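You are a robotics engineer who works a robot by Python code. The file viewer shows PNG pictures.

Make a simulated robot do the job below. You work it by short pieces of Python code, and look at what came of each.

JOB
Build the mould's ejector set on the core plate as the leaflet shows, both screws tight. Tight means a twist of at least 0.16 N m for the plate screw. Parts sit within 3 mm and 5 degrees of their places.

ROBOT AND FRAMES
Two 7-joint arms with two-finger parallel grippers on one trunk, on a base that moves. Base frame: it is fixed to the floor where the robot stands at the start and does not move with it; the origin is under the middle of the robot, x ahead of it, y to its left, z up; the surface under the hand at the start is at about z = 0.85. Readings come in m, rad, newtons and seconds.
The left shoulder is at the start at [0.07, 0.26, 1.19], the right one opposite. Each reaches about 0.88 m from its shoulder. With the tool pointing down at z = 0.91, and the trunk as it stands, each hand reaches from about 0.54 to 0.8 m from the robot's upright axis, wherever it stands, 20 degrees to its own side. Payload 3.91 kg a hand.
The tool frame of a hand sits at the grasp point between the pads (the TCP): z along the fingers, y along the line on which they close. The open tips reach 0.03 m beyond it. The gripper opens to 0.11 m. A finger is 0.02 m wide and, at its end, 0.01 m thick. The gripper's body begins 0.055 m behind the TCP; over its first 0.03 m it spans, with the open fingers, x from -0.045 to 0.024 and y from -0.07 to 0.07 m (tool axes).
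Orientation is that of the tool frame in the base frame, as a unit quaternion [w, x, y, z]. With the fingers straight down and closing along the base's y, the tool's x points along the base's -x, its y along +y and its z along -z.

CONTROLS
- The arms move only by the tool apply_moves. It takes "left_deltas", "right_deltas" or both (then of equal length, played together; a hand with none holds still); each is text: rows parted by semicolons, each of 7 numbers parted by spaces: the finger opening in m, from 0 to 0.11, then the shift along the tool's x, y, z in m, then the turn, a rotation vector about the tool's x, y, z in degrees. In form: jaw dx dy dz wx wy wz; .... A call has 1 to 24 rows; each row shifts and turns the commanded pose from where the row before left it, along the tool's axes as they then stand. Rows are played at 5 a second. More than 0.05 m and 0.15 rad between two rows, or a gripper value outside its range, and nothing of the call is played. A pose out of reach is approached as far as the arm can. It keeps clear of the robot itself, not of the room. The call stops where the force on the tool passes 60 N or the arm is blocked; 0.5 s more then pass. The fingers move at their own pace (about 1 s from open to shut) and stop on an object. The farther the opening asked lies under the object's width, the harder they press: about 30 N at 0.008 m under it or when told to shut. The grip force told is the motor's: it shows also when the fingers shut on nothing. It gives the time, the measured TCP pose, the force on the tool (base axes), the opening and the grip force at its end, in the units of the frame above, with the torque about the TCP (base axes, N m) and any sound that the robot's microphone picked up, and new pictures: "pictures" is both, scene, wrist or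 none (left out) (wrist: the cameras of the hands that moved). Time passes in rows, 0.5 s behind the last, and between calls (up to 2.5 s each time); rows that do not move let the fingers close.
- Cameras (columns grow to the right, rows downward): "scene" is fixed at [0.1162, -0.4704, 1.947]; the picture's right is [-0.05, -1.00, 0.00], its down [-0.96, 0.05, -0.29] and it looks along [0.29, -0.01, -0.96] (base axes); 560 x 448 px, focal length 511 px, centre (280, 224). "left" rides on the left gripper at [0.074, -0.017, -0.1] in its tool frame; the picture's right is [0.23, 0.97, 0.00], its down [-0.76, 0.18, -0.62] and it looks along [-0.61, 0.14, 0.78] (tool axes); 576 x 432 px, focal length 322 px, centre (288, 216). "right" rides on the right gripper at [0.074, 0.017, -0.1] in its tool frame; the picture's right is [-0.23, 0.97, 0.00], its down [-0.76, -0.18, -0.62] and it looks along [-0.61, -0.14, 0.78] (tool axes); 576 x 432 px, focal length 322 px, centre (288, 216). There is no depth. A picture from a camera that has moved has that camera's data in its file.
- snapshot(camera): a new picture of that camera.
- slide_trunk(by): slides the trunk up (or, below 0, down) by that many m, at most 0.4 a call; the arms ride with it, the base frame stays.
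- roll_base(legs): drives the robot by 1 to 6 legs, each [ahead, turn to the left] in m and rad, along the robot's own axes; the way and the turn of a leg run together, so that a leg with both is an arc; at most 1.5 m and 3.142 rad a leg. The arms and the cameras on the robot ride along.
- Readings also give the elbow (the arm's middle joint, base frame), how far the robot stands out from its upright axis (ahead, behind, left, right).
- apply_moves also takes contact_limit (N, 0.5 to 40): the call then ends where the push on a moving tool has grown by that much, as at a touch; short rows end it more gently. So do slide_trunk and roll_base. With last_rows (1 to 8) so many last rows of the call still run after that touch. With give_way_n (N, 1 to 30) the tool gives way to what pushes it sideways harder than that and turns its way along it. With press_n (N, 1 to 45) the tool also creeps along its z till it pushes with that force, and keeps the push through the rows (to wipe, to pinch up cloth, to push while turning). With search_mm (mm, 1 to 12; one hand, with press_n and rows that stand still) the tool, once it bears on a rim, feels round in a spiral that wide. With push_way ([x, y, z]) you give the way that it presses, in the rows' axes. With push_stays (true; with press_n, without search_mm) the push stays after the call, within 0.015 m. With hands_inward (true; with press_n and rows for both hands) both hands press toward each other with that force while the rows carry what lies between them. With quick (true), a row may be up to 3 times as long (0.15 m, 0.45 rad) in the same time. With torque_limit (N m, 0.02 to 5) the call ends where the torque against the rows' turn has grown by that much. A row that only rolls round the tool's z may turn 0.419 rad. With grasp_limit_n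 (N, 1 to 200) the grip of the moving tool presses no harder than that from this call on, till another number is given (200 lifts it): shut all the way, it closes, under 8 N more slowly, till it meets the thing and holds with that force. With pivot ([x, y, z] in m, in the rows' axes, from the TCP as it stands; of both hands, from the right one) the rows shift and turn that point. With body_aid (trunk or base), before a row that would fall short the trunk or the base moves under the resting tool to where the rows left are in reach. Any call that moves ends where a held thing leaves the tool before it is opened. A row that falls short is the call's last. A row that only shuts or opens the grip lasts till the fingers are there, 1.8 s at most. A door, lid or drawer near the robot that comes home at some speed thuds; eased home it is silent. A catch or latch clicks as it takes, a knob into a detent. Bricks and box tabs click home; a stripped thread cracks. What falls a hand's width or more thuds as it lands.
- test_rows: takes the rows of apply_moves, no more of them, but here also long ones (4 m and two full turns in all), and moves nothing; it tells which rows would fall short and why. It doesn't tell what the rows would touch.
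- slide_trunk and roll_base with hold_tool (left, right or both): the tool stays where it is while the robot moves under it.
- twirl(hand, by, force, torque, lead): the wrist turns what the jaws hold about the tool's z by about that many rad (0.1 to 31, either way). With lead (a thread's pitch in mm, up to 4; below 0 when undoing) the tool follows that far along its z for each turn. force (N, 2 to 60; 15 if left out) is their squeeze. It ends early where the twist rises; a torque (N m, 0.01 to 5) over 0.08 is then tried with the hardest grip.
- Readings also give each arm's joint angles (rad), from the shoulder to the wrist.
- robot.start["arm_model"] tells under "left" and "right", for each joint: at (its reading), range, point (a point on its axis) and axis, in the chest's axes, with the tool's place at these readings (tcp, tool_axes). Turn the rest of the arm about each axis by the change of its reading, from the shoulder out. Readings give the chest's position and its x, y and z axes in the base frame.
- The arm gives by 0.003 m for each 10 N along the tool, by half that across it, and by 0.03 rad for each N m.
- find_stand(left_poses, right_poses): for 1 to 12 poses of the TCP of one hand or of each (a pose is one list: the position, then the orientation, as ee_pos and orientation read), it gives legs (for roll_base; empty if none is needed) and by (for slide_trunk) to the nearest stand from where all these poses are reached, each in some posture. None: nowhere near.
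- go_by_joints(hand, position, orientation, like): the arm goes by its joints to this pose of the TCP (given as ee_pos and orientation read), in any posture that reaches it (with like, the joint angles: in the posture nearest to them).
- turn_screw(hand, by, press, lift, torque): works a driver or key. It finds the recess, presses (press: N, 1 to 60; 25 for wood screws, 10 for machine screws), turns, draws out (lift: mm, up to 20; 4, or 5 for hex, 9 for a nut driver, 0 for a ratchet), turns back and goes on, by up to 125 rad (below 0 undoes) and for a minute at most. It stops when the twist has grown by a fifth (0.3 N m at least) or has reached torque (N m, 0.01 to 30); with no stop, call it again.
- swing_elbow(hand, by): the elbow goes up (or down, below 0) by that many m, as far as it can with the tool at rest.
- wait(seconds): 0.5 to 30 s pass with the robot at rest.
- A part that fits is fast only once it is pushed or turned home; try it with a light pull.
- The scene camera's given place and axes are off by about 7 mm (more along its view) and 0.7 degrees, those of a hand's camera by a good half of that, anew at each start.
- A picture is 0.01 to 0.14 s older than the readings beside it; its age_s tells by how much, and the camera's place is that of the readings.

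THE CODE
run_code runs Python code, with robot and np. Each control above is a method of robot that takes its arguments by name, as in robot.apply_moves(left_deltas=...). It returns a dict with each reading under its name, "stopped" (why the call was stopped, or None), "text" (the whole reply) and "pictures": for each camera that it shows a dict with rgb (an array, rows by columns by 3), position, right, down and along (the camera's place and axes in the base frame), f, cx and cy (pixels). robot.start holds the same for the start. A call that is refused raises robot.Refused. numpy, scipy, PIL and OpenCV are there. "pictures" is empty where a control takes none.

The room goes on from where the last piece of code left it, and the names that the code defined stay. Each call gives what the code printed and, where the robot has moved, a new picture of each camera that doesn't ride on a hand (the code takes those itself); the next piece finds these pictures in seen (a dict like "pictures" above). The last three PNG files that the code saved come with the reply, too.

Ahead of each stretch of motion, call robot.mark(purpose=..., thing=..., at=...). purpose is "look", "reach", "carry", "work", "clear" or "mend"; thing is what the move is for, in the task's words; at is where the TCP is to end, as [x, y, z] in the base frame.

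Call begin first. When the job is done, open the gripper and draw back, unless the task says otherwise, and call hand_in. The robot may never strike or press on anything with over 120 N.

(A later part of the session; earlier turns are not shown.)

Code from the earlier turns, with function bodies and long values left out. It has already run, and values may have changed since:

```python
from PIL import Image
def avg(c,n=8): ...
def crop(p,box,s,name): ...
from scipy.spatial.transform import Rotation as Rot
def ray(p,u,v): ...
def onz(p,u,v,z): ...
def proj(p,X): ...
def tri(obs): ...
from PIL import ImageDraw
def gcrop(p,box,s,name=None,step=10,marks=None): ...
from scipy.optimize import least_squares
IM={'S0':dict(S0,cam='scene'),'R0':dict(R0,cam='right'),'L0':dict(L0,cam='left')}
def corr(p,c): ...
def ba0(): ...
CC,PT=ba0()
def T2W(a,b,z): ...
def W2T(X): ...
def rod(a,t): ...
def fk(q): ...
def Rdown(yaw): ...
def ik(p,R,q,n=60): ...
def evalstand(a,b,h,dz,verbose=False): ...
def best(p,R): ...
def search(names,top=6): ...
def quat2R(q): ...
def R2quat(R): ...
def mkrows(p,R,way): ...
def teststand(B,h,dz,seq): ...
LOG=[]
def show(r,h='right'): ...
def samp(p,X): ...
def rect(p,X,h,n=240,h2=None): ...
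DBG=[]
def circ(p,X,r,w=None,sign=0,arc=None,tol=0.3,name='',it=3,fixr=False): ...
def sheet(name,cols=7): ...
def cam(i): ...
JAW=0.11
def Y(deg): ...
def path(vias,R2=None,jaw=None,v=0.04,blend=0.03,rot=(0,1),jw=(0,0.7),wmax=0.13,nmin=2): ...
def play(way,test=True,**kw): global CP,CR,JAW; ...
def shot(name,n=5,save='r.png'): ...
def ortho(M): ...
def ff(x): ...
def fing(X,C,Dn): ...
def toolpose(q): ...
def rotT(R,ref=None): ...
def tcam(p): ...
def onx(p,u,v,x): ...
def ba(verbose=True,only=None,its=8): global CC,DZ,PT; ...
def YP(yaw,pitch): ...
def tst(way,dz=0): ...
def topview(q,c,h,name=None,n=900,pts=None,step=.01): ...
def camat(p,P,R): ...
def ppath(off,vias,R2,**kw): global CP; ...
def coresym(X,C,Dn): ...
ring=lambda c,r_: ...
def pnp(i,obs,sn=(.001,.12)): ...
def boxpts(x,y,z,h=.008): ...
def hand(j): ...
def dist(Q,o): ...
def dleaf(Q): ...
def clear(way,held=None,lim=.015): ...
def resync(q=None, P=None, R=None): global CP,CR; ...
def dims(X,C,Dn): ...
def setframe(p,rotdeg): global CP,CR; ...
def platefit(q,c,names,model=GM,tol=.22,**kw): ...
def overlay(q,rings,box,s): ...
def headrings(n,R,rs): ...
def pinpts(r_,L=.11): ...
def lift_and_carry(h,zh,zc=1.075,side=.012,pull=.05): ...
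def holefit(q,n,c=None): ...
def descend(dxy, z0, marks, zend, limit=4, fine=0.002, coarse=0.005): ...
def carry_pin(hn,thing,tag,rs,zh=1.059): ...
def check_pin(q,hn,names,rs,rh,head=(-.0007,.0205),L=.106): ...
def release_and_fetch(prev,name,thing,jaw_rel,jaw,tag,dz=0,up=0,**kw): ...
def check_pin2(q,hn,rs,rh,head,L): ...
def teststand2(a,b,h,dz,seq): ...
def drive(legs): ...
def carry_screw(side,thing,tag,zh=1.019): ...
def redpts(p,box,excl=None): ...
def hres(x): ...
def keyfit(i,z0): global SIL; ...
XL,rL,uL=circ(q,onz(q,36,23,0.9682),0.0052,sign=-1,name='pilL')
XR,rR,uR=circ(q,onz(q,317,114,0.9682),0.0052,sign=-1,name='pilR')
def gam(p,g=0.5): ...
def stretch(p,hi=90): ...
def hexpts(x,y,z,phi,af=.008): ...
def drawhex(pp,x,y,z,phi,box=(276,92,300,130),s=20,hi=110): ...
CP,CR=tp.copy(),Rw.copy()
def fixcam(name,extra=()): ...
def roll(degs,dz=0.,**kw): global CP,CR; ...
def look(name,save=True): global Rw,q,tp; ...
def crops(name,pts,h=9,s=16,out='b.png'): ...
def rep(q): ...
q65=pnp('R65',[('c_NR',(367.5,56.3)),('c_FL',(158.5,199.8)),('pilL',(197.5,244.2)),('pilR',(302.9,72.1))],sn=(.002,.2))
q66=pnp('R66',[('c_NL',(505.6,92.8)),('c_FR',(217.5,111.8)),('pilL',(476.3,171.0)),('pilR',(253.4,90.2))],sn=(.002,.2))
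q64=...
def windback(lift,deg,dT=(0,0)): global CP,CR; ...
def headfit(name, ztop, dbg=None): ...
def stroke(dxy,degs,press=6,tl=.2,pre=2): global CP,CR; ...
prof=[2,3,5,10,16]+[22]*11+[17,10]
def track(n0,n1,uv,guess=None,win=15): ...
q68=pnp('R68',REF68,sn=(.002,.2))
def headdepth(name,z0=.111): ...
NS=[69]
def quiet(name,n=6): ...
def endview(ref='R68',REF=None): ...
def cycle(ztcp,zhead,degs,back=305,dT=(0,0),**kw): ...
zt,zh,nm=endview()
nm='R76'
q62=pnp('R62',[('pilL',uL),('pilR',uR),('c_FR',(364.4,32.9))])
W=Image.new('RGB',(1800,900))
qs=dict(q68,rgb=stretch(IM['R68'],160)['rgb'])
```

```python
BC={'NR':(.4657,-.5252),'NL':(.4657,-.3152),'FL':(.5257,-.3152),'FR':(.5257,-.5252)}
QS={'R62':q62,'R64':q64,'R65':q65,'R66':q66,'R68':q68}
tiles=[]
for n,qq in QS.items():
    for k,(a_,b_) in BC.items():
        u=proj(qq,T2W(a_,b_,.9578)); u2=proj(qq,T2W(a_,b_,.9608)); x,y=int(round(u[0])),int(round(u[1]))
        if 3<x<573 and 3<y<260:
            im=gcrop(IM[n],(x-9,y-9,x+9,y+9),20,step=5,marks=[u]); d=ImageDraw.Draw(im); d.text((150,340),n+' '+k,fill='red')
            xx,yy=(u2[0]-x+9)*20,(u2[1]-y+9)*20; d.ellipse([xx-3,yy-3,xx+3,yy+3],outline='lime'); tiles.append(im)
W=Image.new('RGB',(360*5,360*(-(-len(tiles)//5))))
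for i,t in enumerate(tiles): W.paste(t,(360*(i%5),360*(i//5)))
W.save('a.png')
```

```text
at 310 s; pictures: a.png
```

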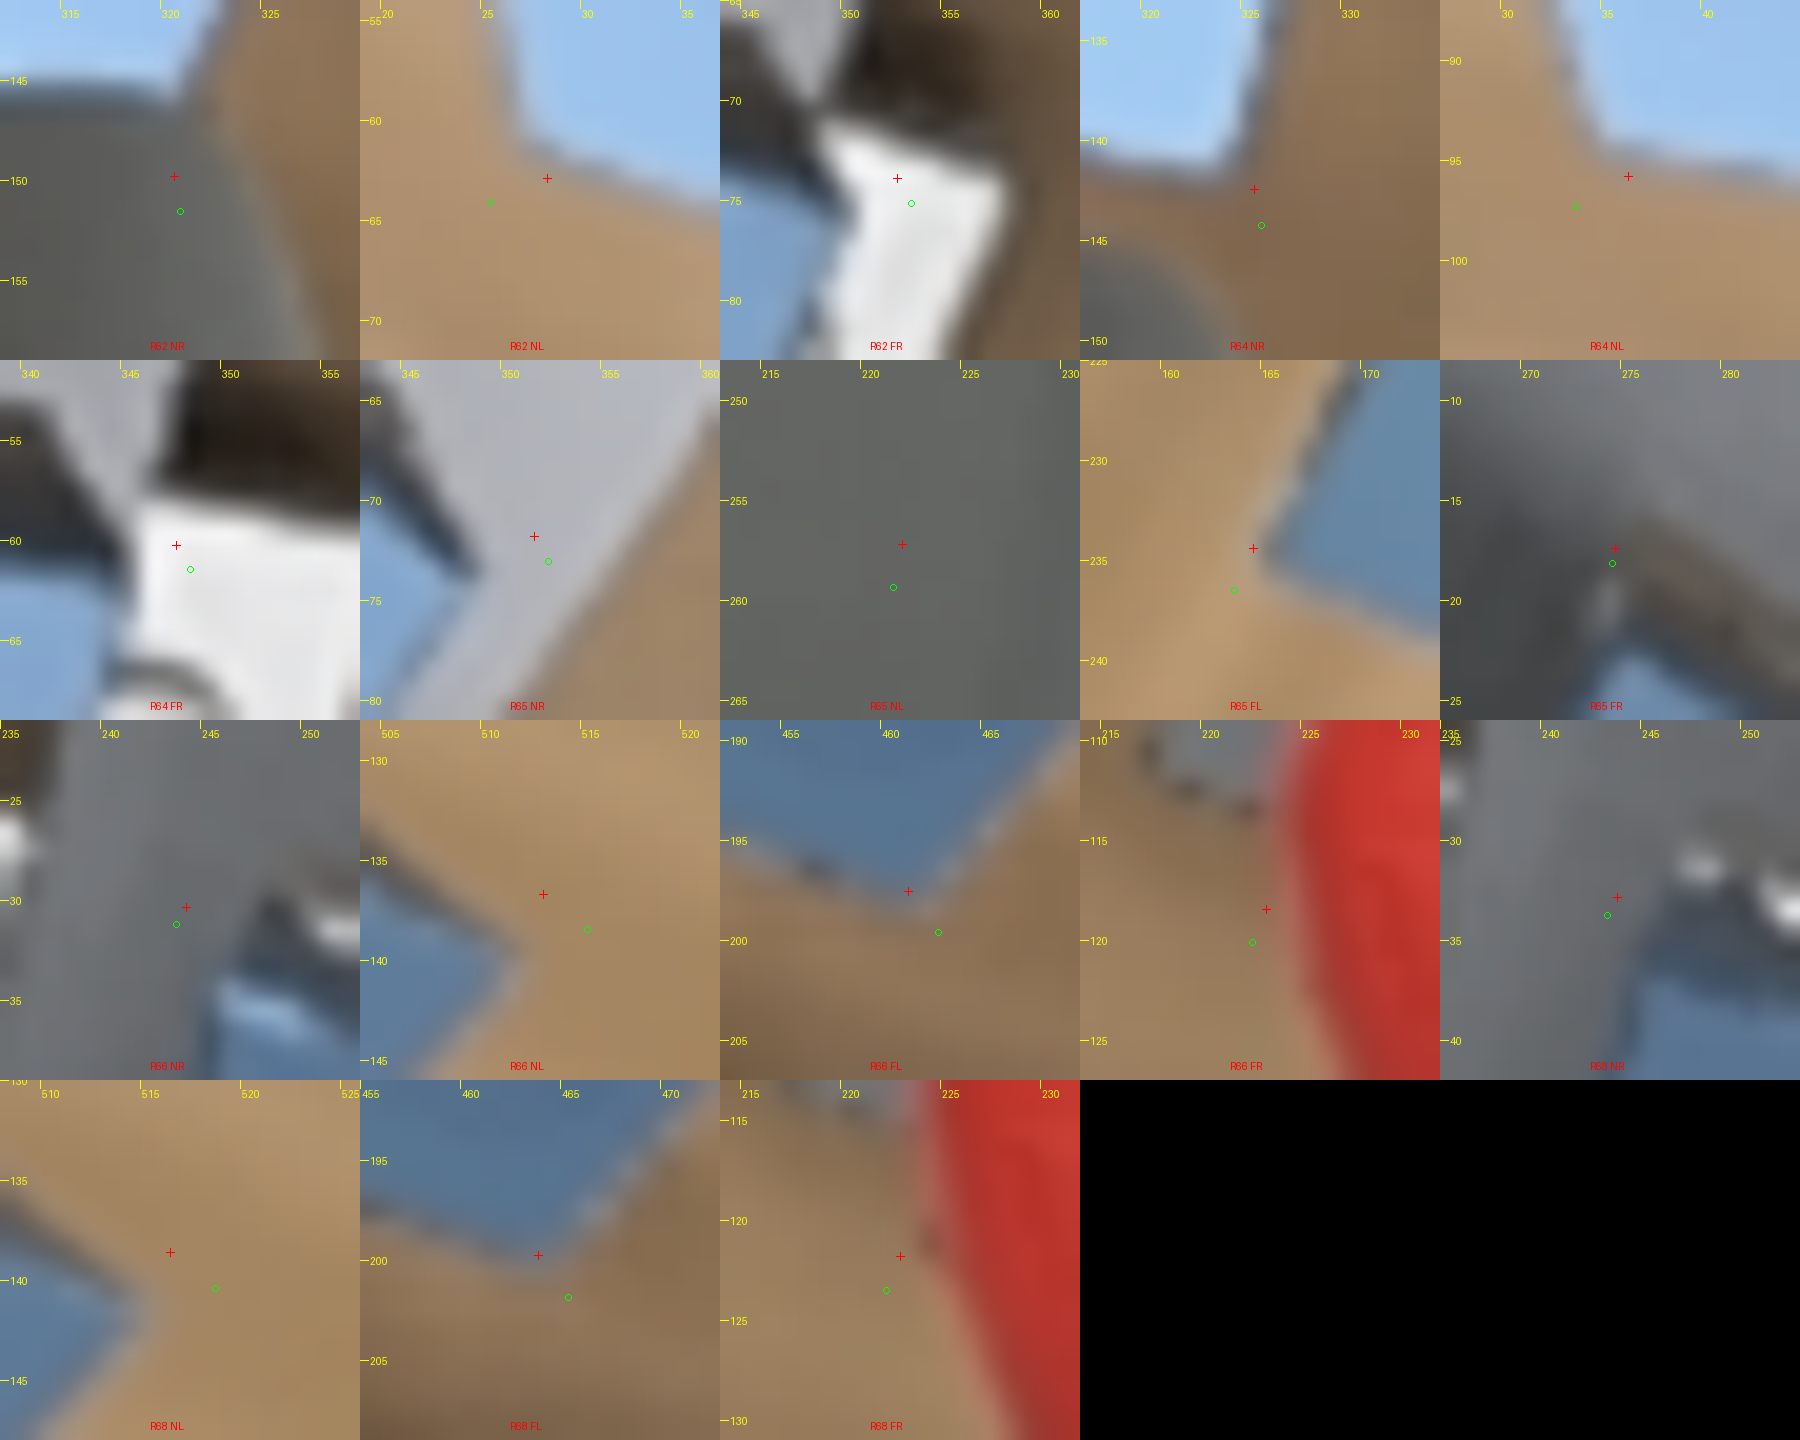

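```python
OB={'NL':[('R62',(26.8,61.6)),('R64',(34.8,94.8)),('R66',(512.2,140.0)),('R68',(515.7,141.7))],
    'NR':[('R64',(325.0,142.2)),('R65',(349.2,73.9)),('R66',(245.6,33.7)),('R68',(244.9,36.3))],
    'FR':[('R62',(350.8,75.5)),('R64',(345.8,62.2)),('R65',(275.0,21.6))],
    'FL':[('R65',(164.7,235.5)),('R66',(461.9,198.7)),('R68',(464.2,200.9))]}
for k,ob in OB.items():
    s=least_squares(lambda X:np.concatenate([proj(QS[n],X)-u for n,u in ob]),T2W(*BC[k],.958),x_scale=1e-3)
    print(k,np.round(W2T(s.x),4),np.round(s.fun,1))
```

```text
NL [ 0.4675 -0.3161  0.9603] [ 0.1  0.  -0.  -0.1  0.1 -0.1 -0.   0.1]
NR [ 0.4669 -0.5239  0.9601] [-0.3  0.   0.5 -0.3 -0.1  0.1  0.2  0.1]
FR [ 0.5247 -0.5237  0.96  ] [-0.1  0.1 -0.1  0.1 -0.2 -0.2]
FL [ 0.5254 -0.3165  0.9604] [-0.1  0.1 -0.1 -0.1  0.1 -0. ]
at 310 s; pictures: none, as the robot has not moved
```

```python
for n in ['R44','R45','R46','R47','R48','R49']:
    pp=IM[n]; print(n,pp['rd']['time'],np.round(W2T(pp['rd']['right_ee_pos']),4),pp['rd']['right_opening'])
q56=corr(IM['R56'],CC['right'])
XR,rR,u56=circ(q56,onz(q56,268.5,128,.9682),.0051,sign=-1); DBG.clear(); print(W2T(XR),rR)
q56=pnp('R56',[('pilR',u56)])
zs=[.9602,.9578,.9482,.9455,.9362,.9335,.9302]
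a=gcrop(stretch(IM['R56'],200),(305,45,345,85),20,step=5,marks=[proj(q56,T2W(.4668,-.524,z)) for z in zs])
b=gcrop(stretch(IM['R56'],200),(185,70,225,110),20,step=5,marks=[proj(q56,T2W(.5248,-.524,z)) for z in zs])
W=Image.new('RGB',(1600,800)); W.paste(b,(0,0)); W.paste(a,(800,0)); W.save('a.png')
gcrop(stretch(IM['R64'],200),(280,10,360,75),14,'b.png',step=5,marks=[proj(q64,T2W(.5248,-.524,z)) for z in zs])
```

```text
R44 152.4 [ 0.4961 -0.4213  1.0047] 0.058
R45 154.7 [ 0.496 -0.421  0.982] 0.058
R46 156.5 [ 0.4951 -0.4199  0.9788] 0.058
R47 158.5 [ 0.496  -0.4188  0.9763] 0.0719
R48 161.8 [ 0.7222 -0.6928  0.9632] 0.0317
R49 163.9 [ 0.7266 -0.6953  0.9299] 0.0156
[ 0.4956 -0.5106  0.9682] 0.005142544035979968
pnp res 0.02 d [0.2 0.5 0.1]
at 310 s; pictures: a.png, b.png
```

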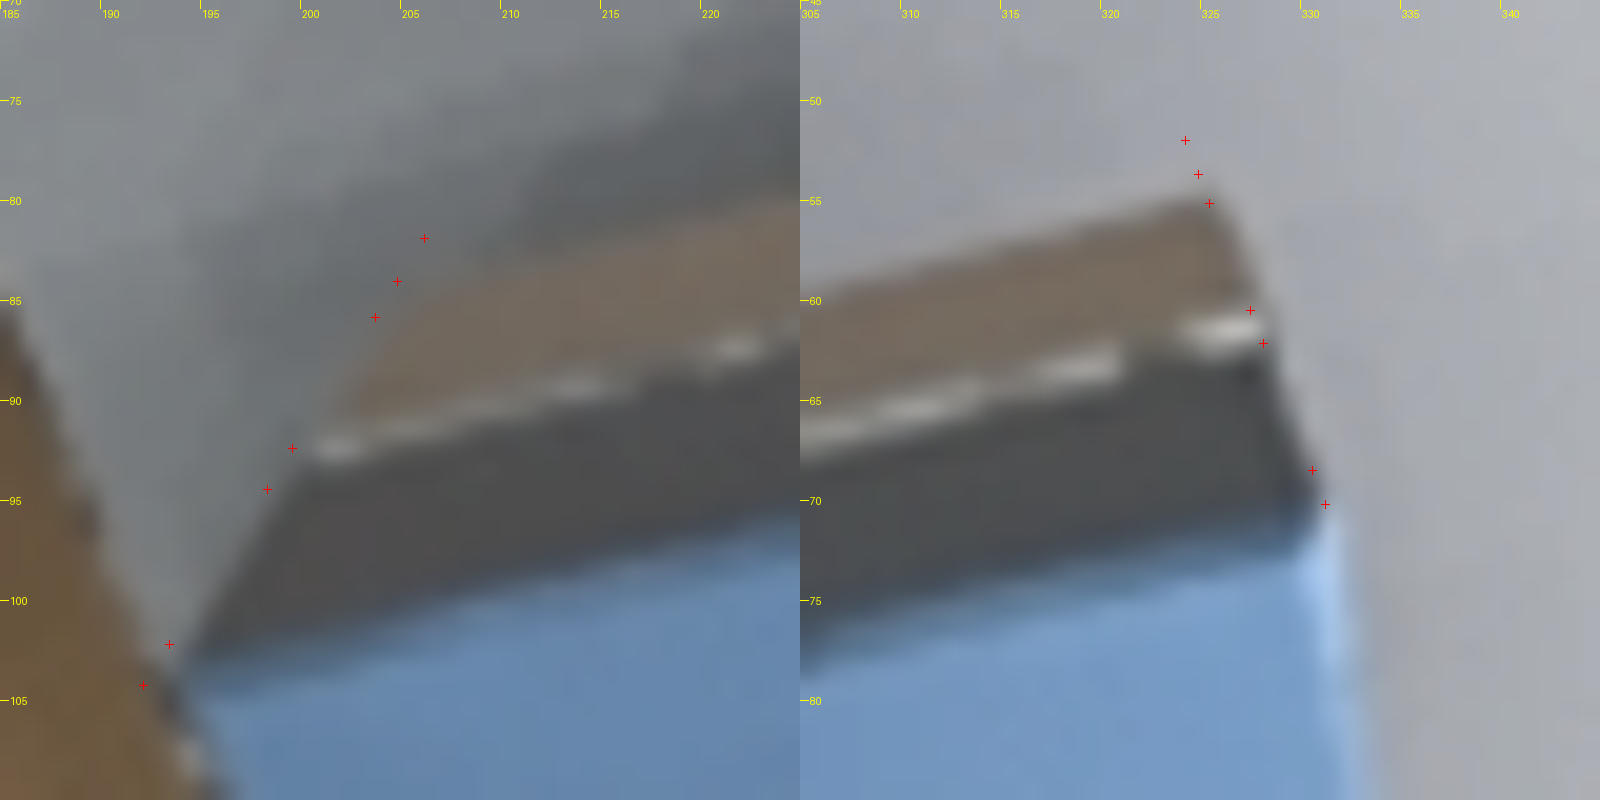

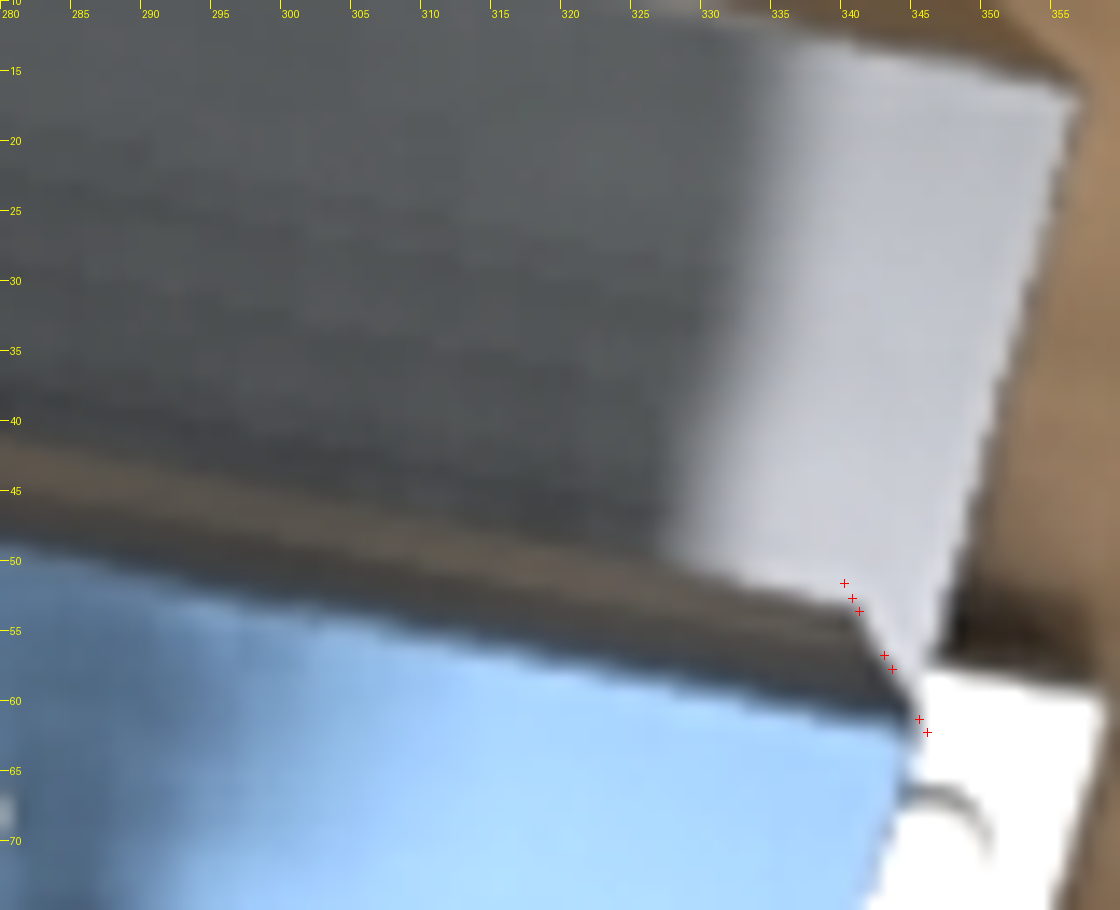

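```python
for n in ['R39','R40','R41','R42','R43']:
    pp=IM[n]; print(n,pp['rd']['time'],np.round(W2T(pp['rd']['right_ee_pos']),4),pp['rd']['right_opening'])
W=Image.new('RGB',(576*3,432*2))
for i,n in enumerate(['R40','R41','R42','R43','R44','R47']): W.paste(Image.fromarray(IM[n]['rgb']),(576*(i%3),432*(i//3)))
W.save('a.png')
```

```text
R39 137.2 [ 0.5118 -0.4209  0.9789] 0.0104
R40 137.8 [ 0.5114 -0.4207  0.9784] 0.0186
R41 139.1 [ 0.5127 -0.4212  1.0501] 0.0798
R42 144.2 [ 0.5358 -0.6249  1.0503] 0.0798
R43 147.7 [ 0.579  -0.7305  0.8968] 0.058
at 310 s; pictures: a.png
```

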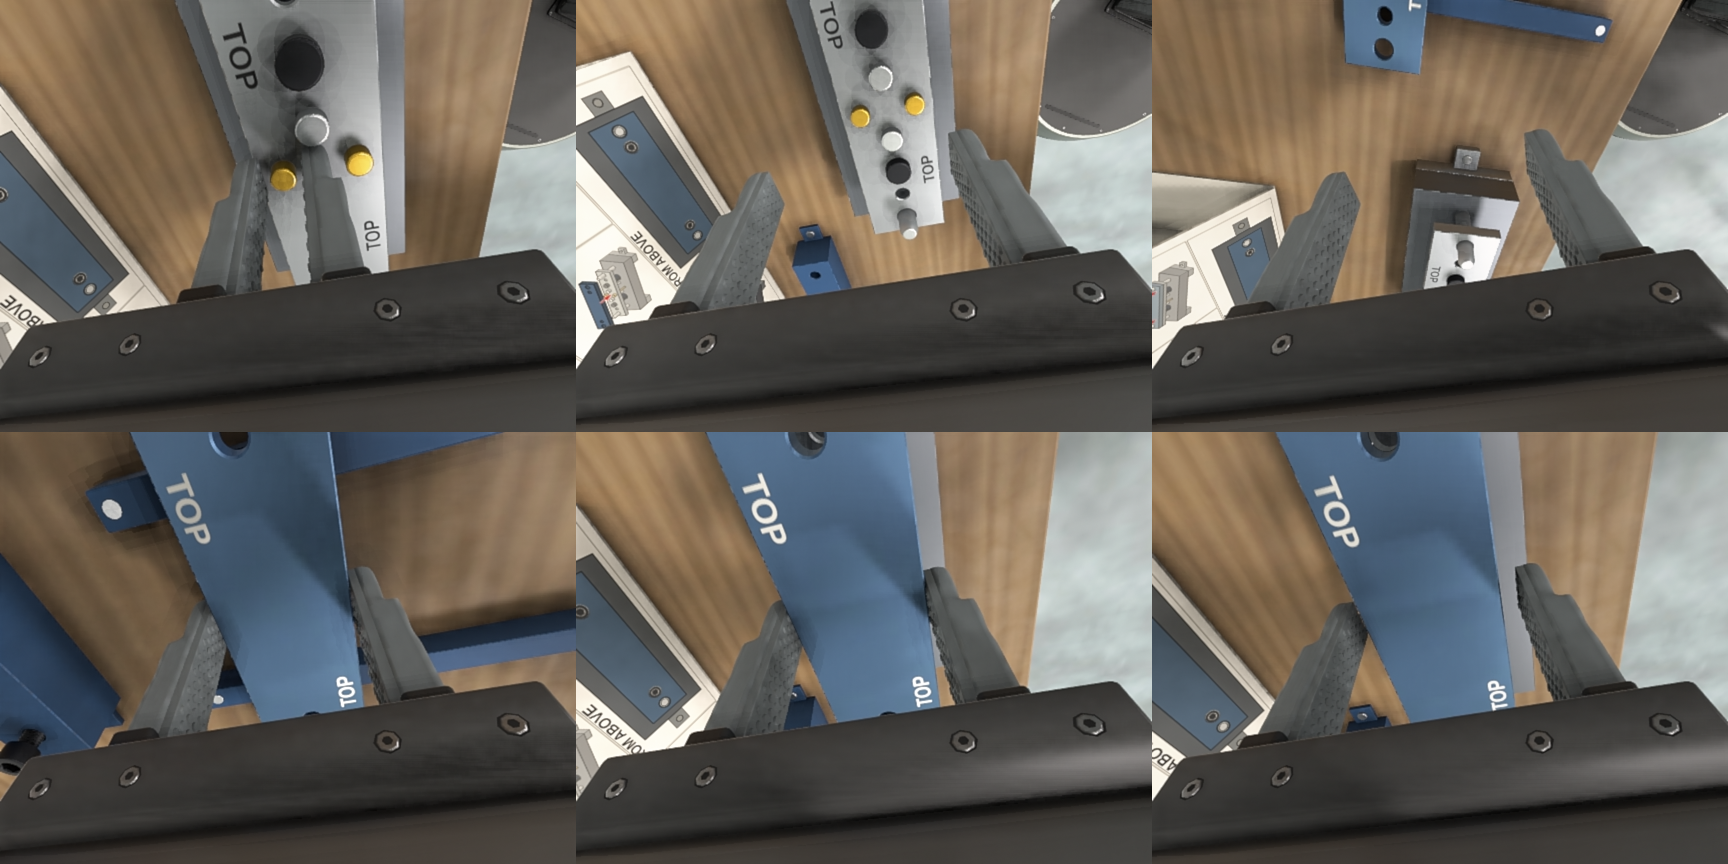

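```python
for k in ['railFL','railFR','b_guiL','b_guiR','b_scrL','b_scrR','g_guiL','g_guiR','g_scrL','k_FL','k_NR','k_NRb']: print(k,np.round(W2T(PT[k]),4))
gcrop(stretch(IM['R42'],200),(175,0,300,90),10,'a.png')
```

```text
railFL [ 0.6324 -0.6753  0.8648]
railFR [ 0.6324 -0.7848  0.8648]
b_guiL [ 0.5796 -0.64    0.8787]
b_guiR [ 0.5784 -0.8199  0.8787]
b_scrL [ 0.5796 -0.6615  0.8788]
b_scrR [ 0.5788 -0.7977  0.8787]
g_guiL [ 0.4701 -0.6397  0.8762]
g_guiR [ 0.4695 -0.8197  0.8761]
g_scrL [ 0.47   -0.6619  0.8761]
k_FL [ 0.6376 -0.0018  0.8935]
k_NR [ 0.5939 -0.24    0.8934]
k_NRb [ 0.5935 -0.2401  0.8514]
at 310 s; pictures: a.png
```

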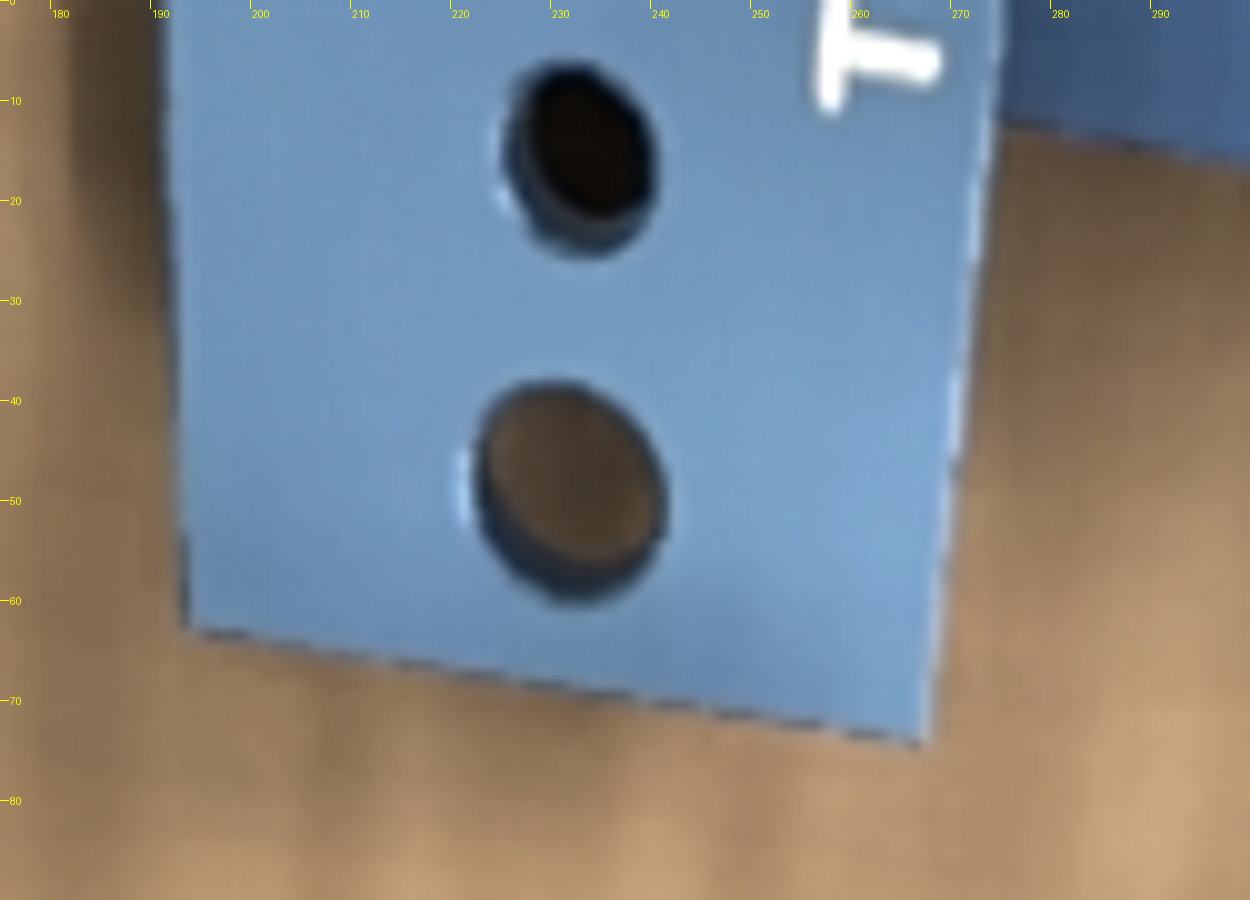

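```python
robot.mark(purpose='work',thing='right plate screw, final tightening with the hex key',at=[float(x) for x in T2W(.4957,-.4881,1.081)])
r=roll([1.5,1.5,1.0])
assert abs(r['right_moment'][2])<.15
r=roll([.7]*22,press_n=4,torque_limit=.25)
```

```text
t 310.8 stopped: None
 T [ 0.4957 -0.4881  1.0825] rot(T) [   0.3     0.14 -138.19] F(T) [-1.2  0.5 -0.9] M(T) [-0.02  0.07  0.  ] open 0.0177 ff 29.5
 q [0.344, 2.327, -0.621, 2.157, -1.016, 0.485, -2.128] base [-0.2844, -0.5611, 1.123] chest [-0.2831, -0.5591, 1.1932]
 | right joints allow a turn about the tool's z of: [5.061, -0.873]
t 313.6 stopped: stopped in row 12 (right hand): the torque grew by the amount asked; the commanded pose is now the measured one
 T [ 0.4949 -0.4875  1.0812] rot(T) [   0.4     0.27 -144.9 ] F(T) [-0.5  0.1  0.9] M(T) [-0.02  0.01  0.11] open 0.0177 ff 30.4
 q [0.346, 2.323, -0.618, 2.159, -1.023, 0.482, -2.011] base [-0.2844, -0.5611, 1.123] chest [-0.2832, -0.5592, 1.1932]
 | right joints allow a turn about the tool's z of: [4.887, -0.873]
 | stopped in row 12 (right hand): the torque grew by the amount asked; the commanded pose is now the measured one
at 314 s; pictures: scene
```

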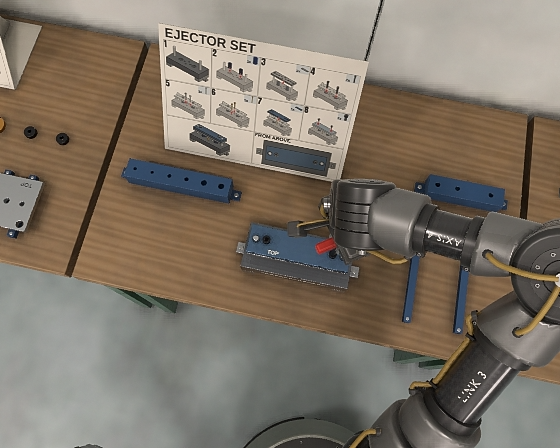

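```python
tiles=[]
q70=corr(IM['R70'],CC['right'])
q52=corr(IM['R52'],CC['right'])
for n,qq in (('R62',q62),('R64',q64),('R66',q66),('R68',q68),('R52',q52)):
    X,r_,u=circ(qq,T2W(.4957,-.3519,.9755),.0076,sign=0,tol=.15,name=n); print(n,W2T(X),r_)
    c=W2T(X) if n=='R52' else np.array([.4957,-.3519,.9755])
    im=topview(dict(qq,rgb=stretch(IM[n],110)['rgb']),tuple(c),.009,n=380,step=.005); d=ImageDraw.Draw(im); d.text((150,360),n,fill='red')
    for k in range(6):
        t=np.radians(60*k); d.line([(190+105*np.sin(t),190-105*np.cos(t)),(190+125*np.sin(t),190-125*np.cos(t))],fill='lime')
    tiles.append(im)
DBG.clear()
W=Image.new('RGB',(380*5,380))
for i,t in enumerate(tiles): W.paste(t,(380*i,0))
W.save('a.png')
print(np.degrees(Rot.from_matrix(Y(90).T@CR).as_rotvec()), W2T(Y(330)[:,1]))
```

```text
R62 [ 0.4955 -0.3518  0.9755] 0.007938918315683254
R64 [ 0.4956 -0.3517  0.9755] 0.007955002616412493
R66 [ 0.4961 -0.3516  0.9755] 0.008088860918785157
R68 [ 0.4957 -0.3518  0.9755] 0.00812724474444108
R52 [ 0.4953 -0.3508  0.9755] 0.008017164800735506
[ -0.2689  -0.3984 144.8956] [0.5   0.866 0.   ]
at 314 s; pictures: a.png
```

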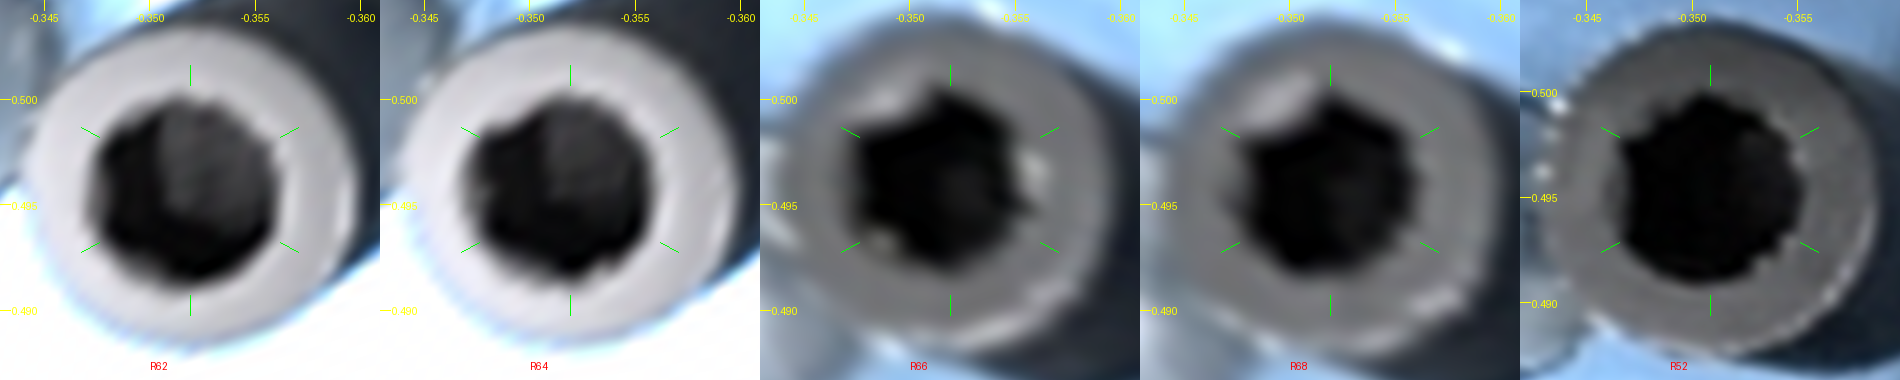

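```python
CP=T2W(.4957,-.4883,1.0815)
robot.mark(purpose='carry',thing='hex key to the left plate screw',at=[float(x) for x in T2W(.4957,-.3518,1.0945)])
R1=CR@Rot.from_rotvec([0,0,np.radians(-3)]).as_matrix()
w0=[(CP+[0,0,.002],R1,JAW),(CP+[0,0,.008],R1,JAW)]
sv=(CP.copy(),CR.copy()); CP,CR=w0[-1][0],R1
w1=path([(.4957,-.4883,1.103),(.4957,-.3518,1.103),(.4957,-.3518,1.0945)],R2=Y(336),v=.028,blend=[.02,.012],rot=(.05,.9))
CP,CR=sv
way=w0+w1
print([tuple(np.round(W2T(p_),4)) for p_,_,_ in way])
r=play(way)
nm='R77'; NS[0]=78; qq=quiet(nm,8)
xy,e=headfit(nm,.119); print(np.round(xy*1e3,2),e); rep(qq)
Image.fromarray(IM[nm]['rgb']).resize((1152,864),Image.LANCZOS).save('r.png')
drawhex(IM[nm],0,0,.116,30,box=(272,82,304,122),s=20).save('a.png')
crops(nm,['c_NL','c_NR','c_FL','pilL','pilR'],h=10,s=20)
```

```text
[(np.float64(0.4957), np.float64(-0.4883), np.float64(1.0835)), (np.float64(0.4957), np.float64(-0.4883), np.float64(1.0895)), (np.float64(0.4957), np.float64(-0.4857), np.float64(1.0978)), (np.float64(0.4957), np.float64(-0.4693), np.float64(1.103)), (np.float64(0.4957), np.float64(-0.4427), np.float64(1.103)), (np.float64(0.4957), np.float64(-0.4161), np.float64(1.103)), (np.float64(0.4957), np.float64(-0.3895), np.float64(1.103)), (np.float64(0.4957), np.float64(-0.3665), np.float64(1.103)), (np.float64(0.4957), np.float64(-0.3532), np.float64(1.0995)), (np.float64(0.4957), np.float64(-0.3518), np.float64(1.0945))]
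rows 10 cmd [ 0.4957 -0.3518  1.0945]
t 316.1 stopped: None
 T [ 0.4966 -0.3526  1.0935] rot(T) [   0.13   -0.27 -114.  ] F(T) [-0.6 -0.7 -1.1] M(T) [0.01 0.   0.01] open 0.0177 ff 29.9
 q [-0.155, 2.351, -0.185, 1.918, -0.927, 0.59, -2.374] base [-0.2844, -0.5611, 1.123] chest [-0.283, -0.5595, 1.1932]
 | right joints allow a turn about the tool's z of: [5.411, -0.698]
[-0.8  -0.25] 0.144199794958638
TCP true [ 0.4963 -0.3516  1.0918] tilt [ 0.13 -0.09] tip [ 0.4965 -0.3518  0.9758]
c_NR [104.72 149.28]
c_FL [362.64  86.62]
pilL [310.58  78.81]
pilR [139.55 209.76]
at 316 s; pictures: scene, r.png, a.png, b.png
```

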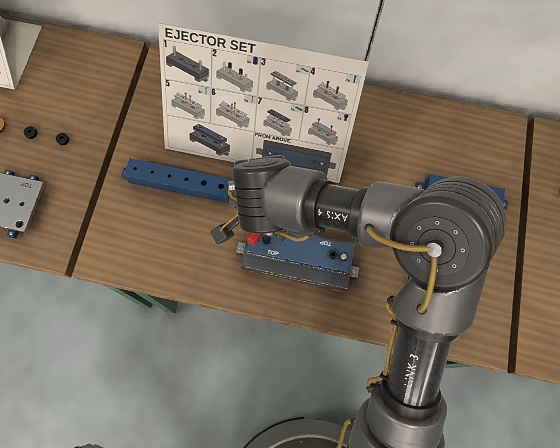

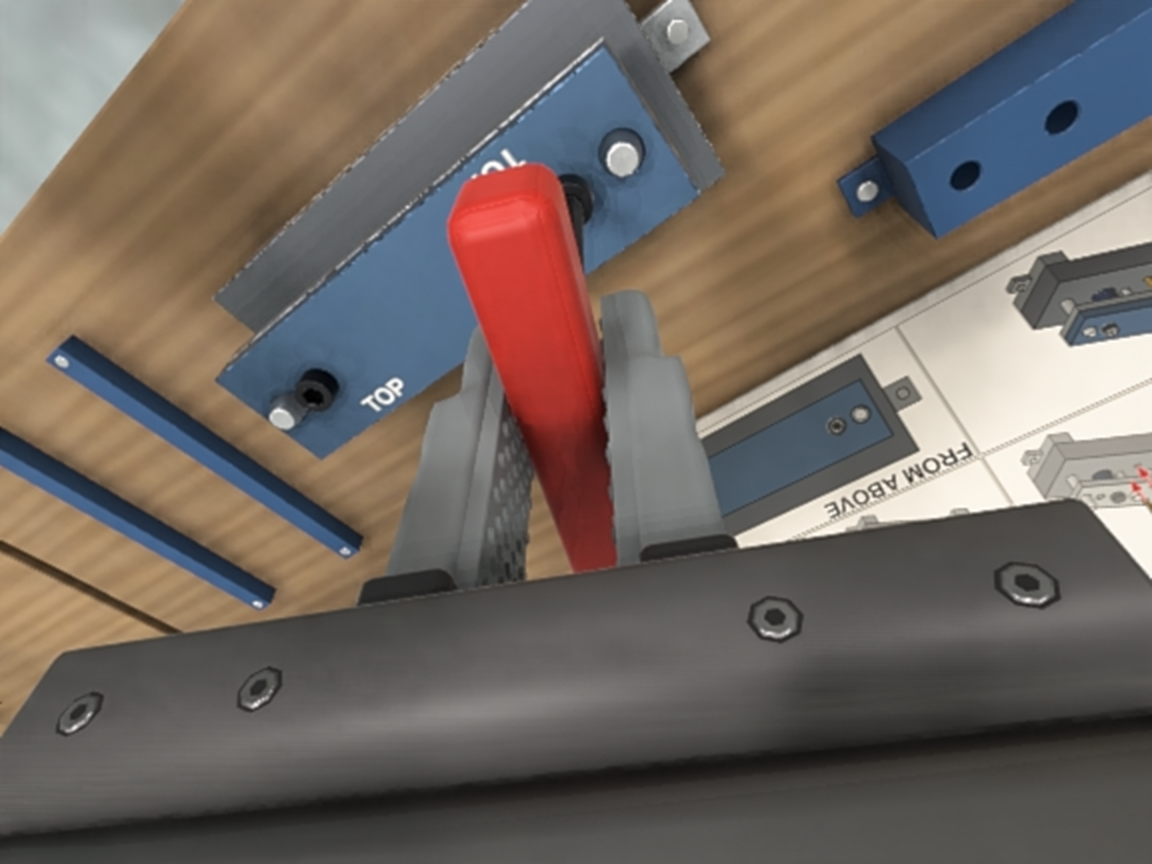

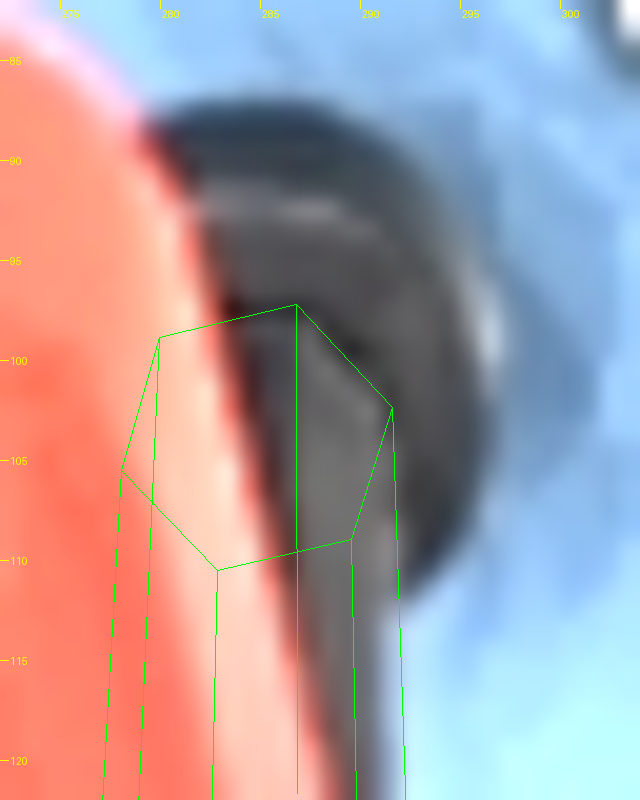

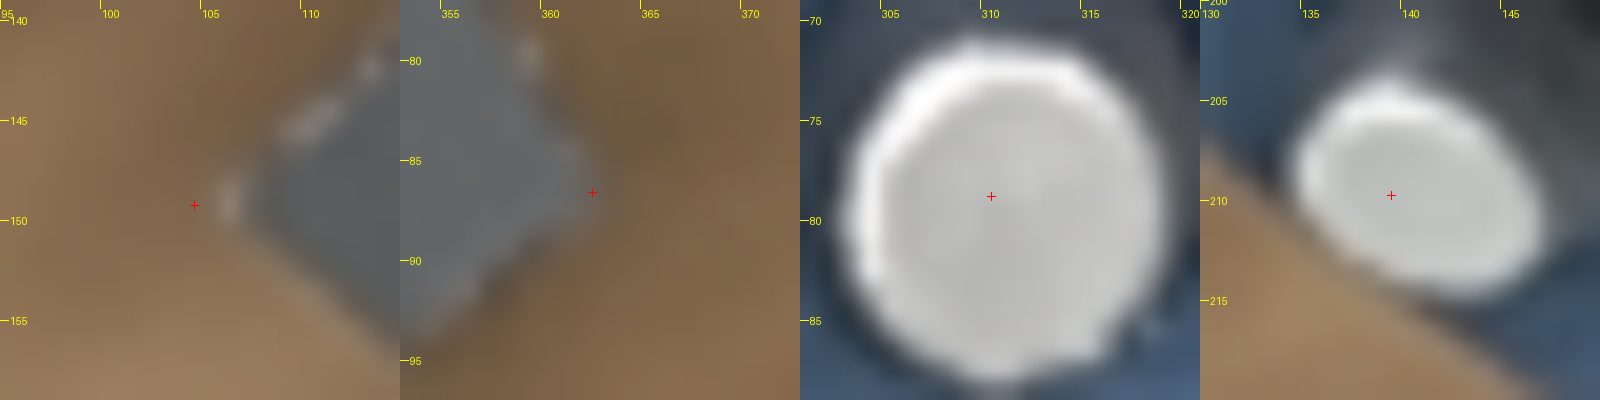

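```python
qq=corr(IM['R77'],CC['right'])
uL_=circ(qq,PT['pilL'],.0051,sign=-1)[2]; uR_=circ(qq,onz(qq,141,209.3,.9682),.0051,sign=-1)[2]; DBG.clear(); print(uL_,uR_)
q77=pnp('R77',[('c_NR',(105.6,149.5)),('c_FL',(363.1,87.3)),('pilL',uL_),('pilR',uR_)],sn=(.002,.2)); t77,R77=rep(q77)
xy77,e=headfit('R77',t77[2]-.9755); print(np.round(xy77*1e3,2),e)
qs=dict(q77,rgb=stretch(IM['R77'],150)['rgb'])
overlay(qs,[(T2W(.4957,-.4882,.9702),.008,'lime'),(T2W(.4957,-.4882,.9602),.008,'red')],(128,176,178,222),18).save('a.png')
for z in (.969,.9702,.9715): 
    X,r_,u=circ(q77,T2W(.4957,-.4882,z),.0077,tol=.15); print(z,W2T(X),r_)
DBG.clear()
```

```text
(np.float64(311.28090407104395), np.float64(79.83044142925706)) (np.float64(141.0791532632222), np.float64(209.6660759807548))
pnp res 0.31 d [-0.7 -0.3 -1.2]
TCP true [ 0.4952 -0.3515  1.0926] tilt [ 0.17 -0.12] tip [ 0.4955 -0.3518  0.9766]
[-0.19 -0.18] 0.0864739251304627
0.969 [ 0.4958 -0.4882  0.969 ] 0.008061725412889353
0.9702 [ 0.4955 -0.4872  0.9702] 0.008026684477163268
0.9715 [ 0.4952 -0.4862  0.9715] 0.0079510362199162
at 316 s; pictures: a.png
```

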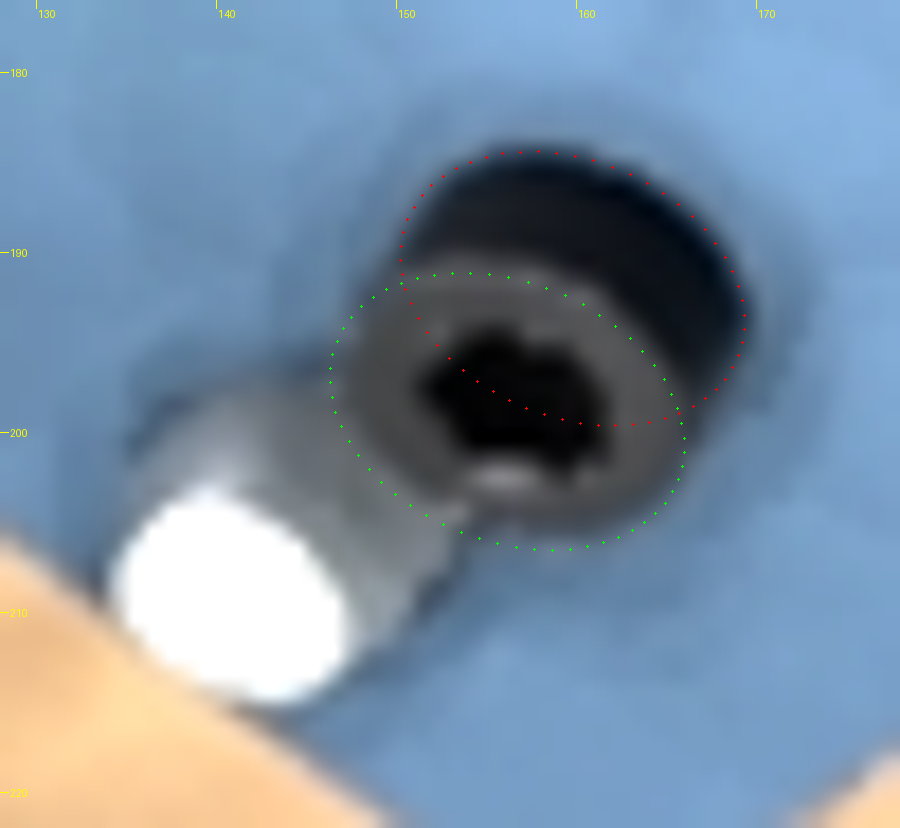

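```python
robot.mark(purpose='work',thing='left plate screw, with the hex key',at=[float(x) for x in T2W(.4957,-.3518,1.085)])
prof1=[2,2,3,3,4,7,12,18]+[22]*10+[18,11]
r=stroke((0,-.0002),prof1,press=3.5)
nm='R78'; NS[0]=79; qq=quiet(nm,8); rep(qq); print(headdepth(nm))
Image.fromarray(IM[nm]['rgb']).resize((1152,864),Image.LANCZOS).save('r.png')
drawhex(IM[nm],0,0,.116,30,box=(272,82,304,122),s=20).save('a.png')
crops(nm,['c_NL','c_NR','c_FL','c_FR','pilL','pilR'],h=10,s=20)
```

```text
t 321.3 stopped: None
 T [ 0.4957 -0.3523  1.0857] rot(T) [  0.26  -0.05 -54.12] F(T) [1.  1.  4.3] M(T) [ 0.11 -0.05  0.02] open 0.0177 ff 30.2
 q [-0.185, 2.054, 0.204, 1.88, -1.41, 0.445, 2.77] base [-0.2844, -0.5611, 1.125] chest [-0.2833, -0.5596, 1.1933]
 | right joints allow a turn about the tool's z of: [0.175, -5.934]
TCP true [ 0.4958 -0.352   1.0865] tilt [0.17 0.11] tip [ 0.4962 -0.3518  0.9705]
(np.float64(0.11089244918345435), array([-0.0002, -0.0001]))
c_NL [366.    36.05]
c_FL [310.58 145.2 ]
c_FR [41.91 40.93]
pilL [314.53 114.42]
pilR [18.4 -8.5]
at 321 s; pictures: scene, r.png, a.png, b.png
```

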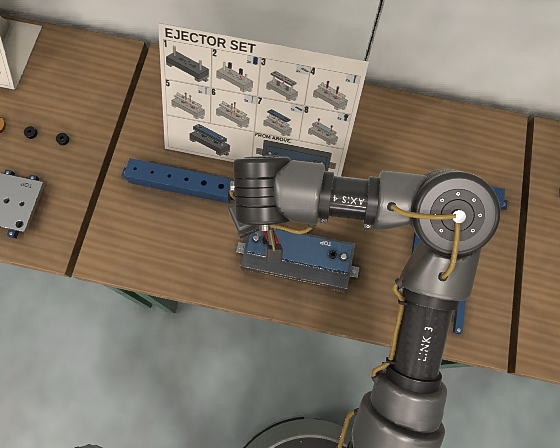

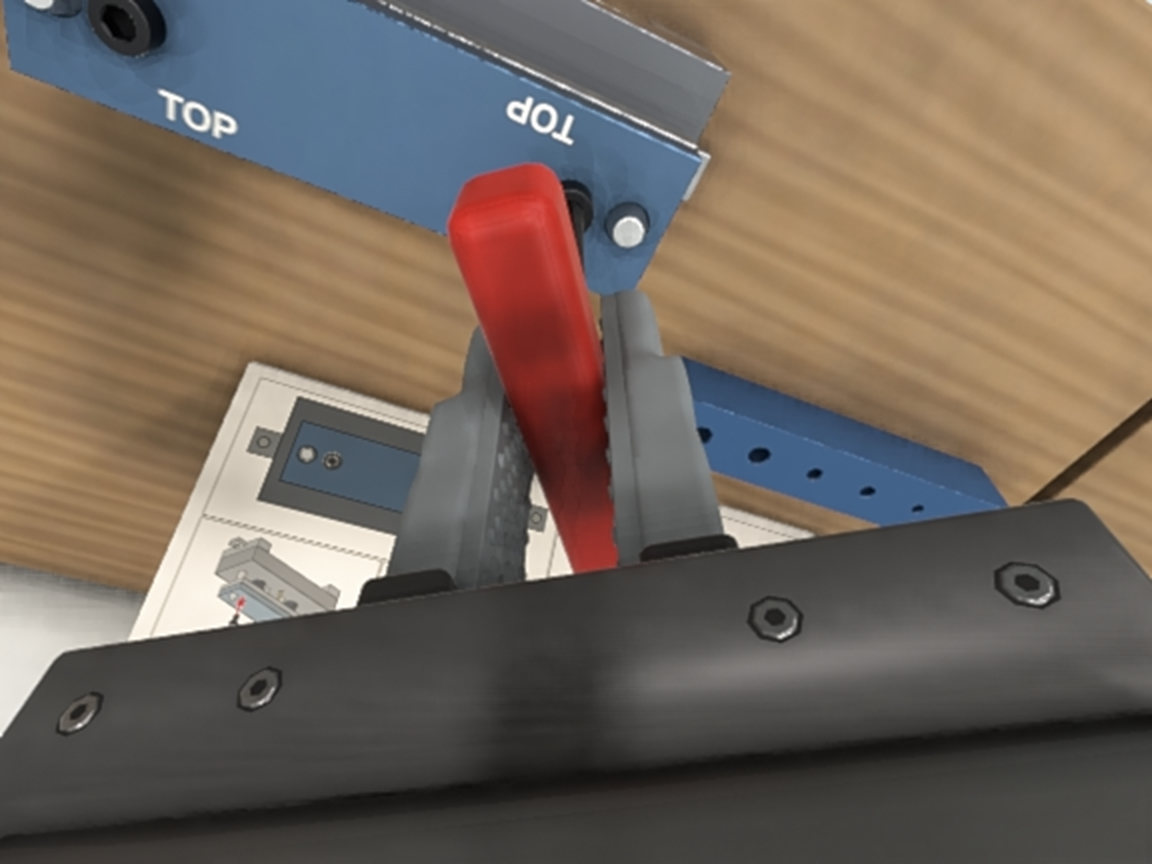

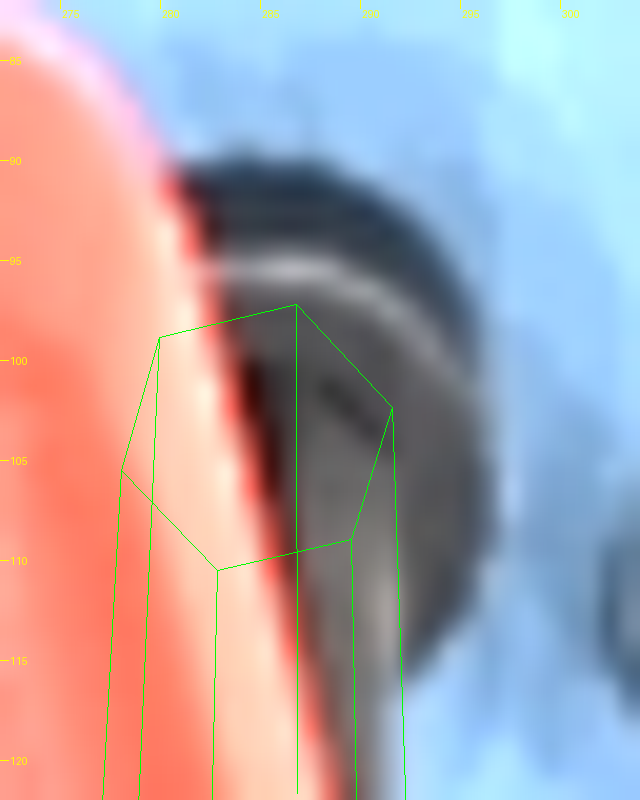

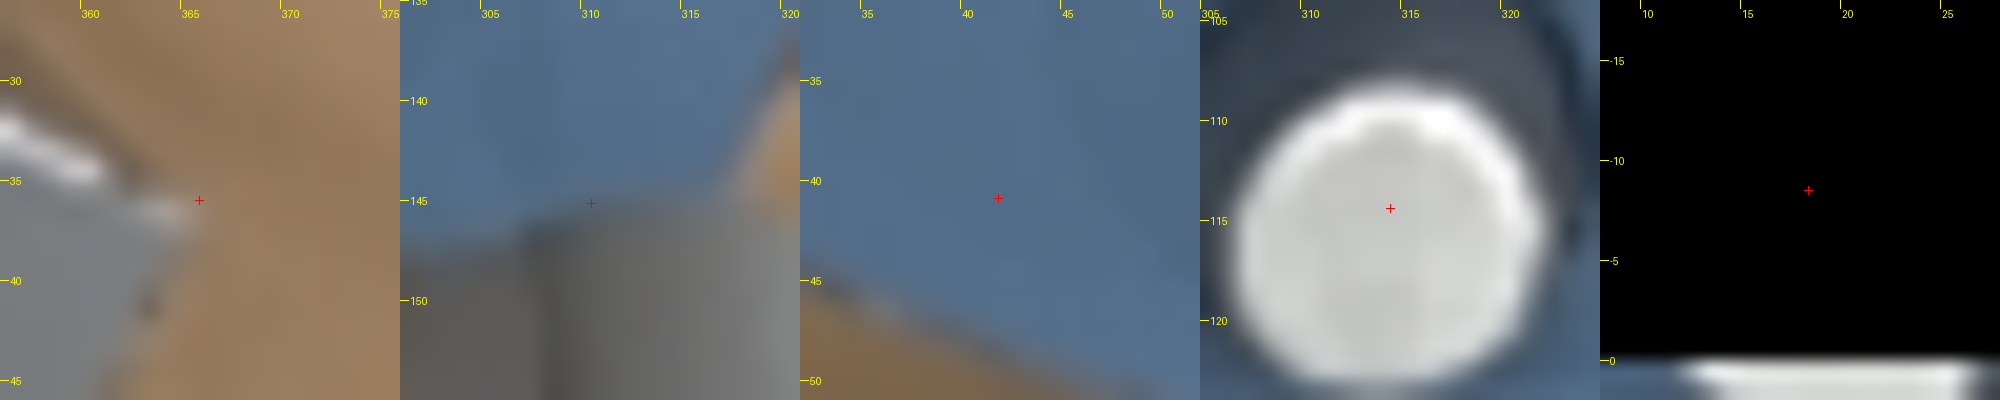

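```python
PT['bFR']=T2W(.5247,-.5237,.9601); PT['bNL']=T2W(.4675,-.3161,.9603)
crops('R78',['bFR','bNL','c_NL'],h=10,s=20)
qq=corr(IM['R78'],CC['right']); u78=circ(qq,onz(qq,314.3,116,.9682),.0051,sign=-1)[2]; DBG.clear(); print(u78)
```

```text
bFR [ 6.44 33.36]
bNL [350.96  79.31]
c_NL [366.    36.05]
(np.float64(314.3473902174987), np.float64(116.22347863581938))
at 321 s; pictures: b.png
```

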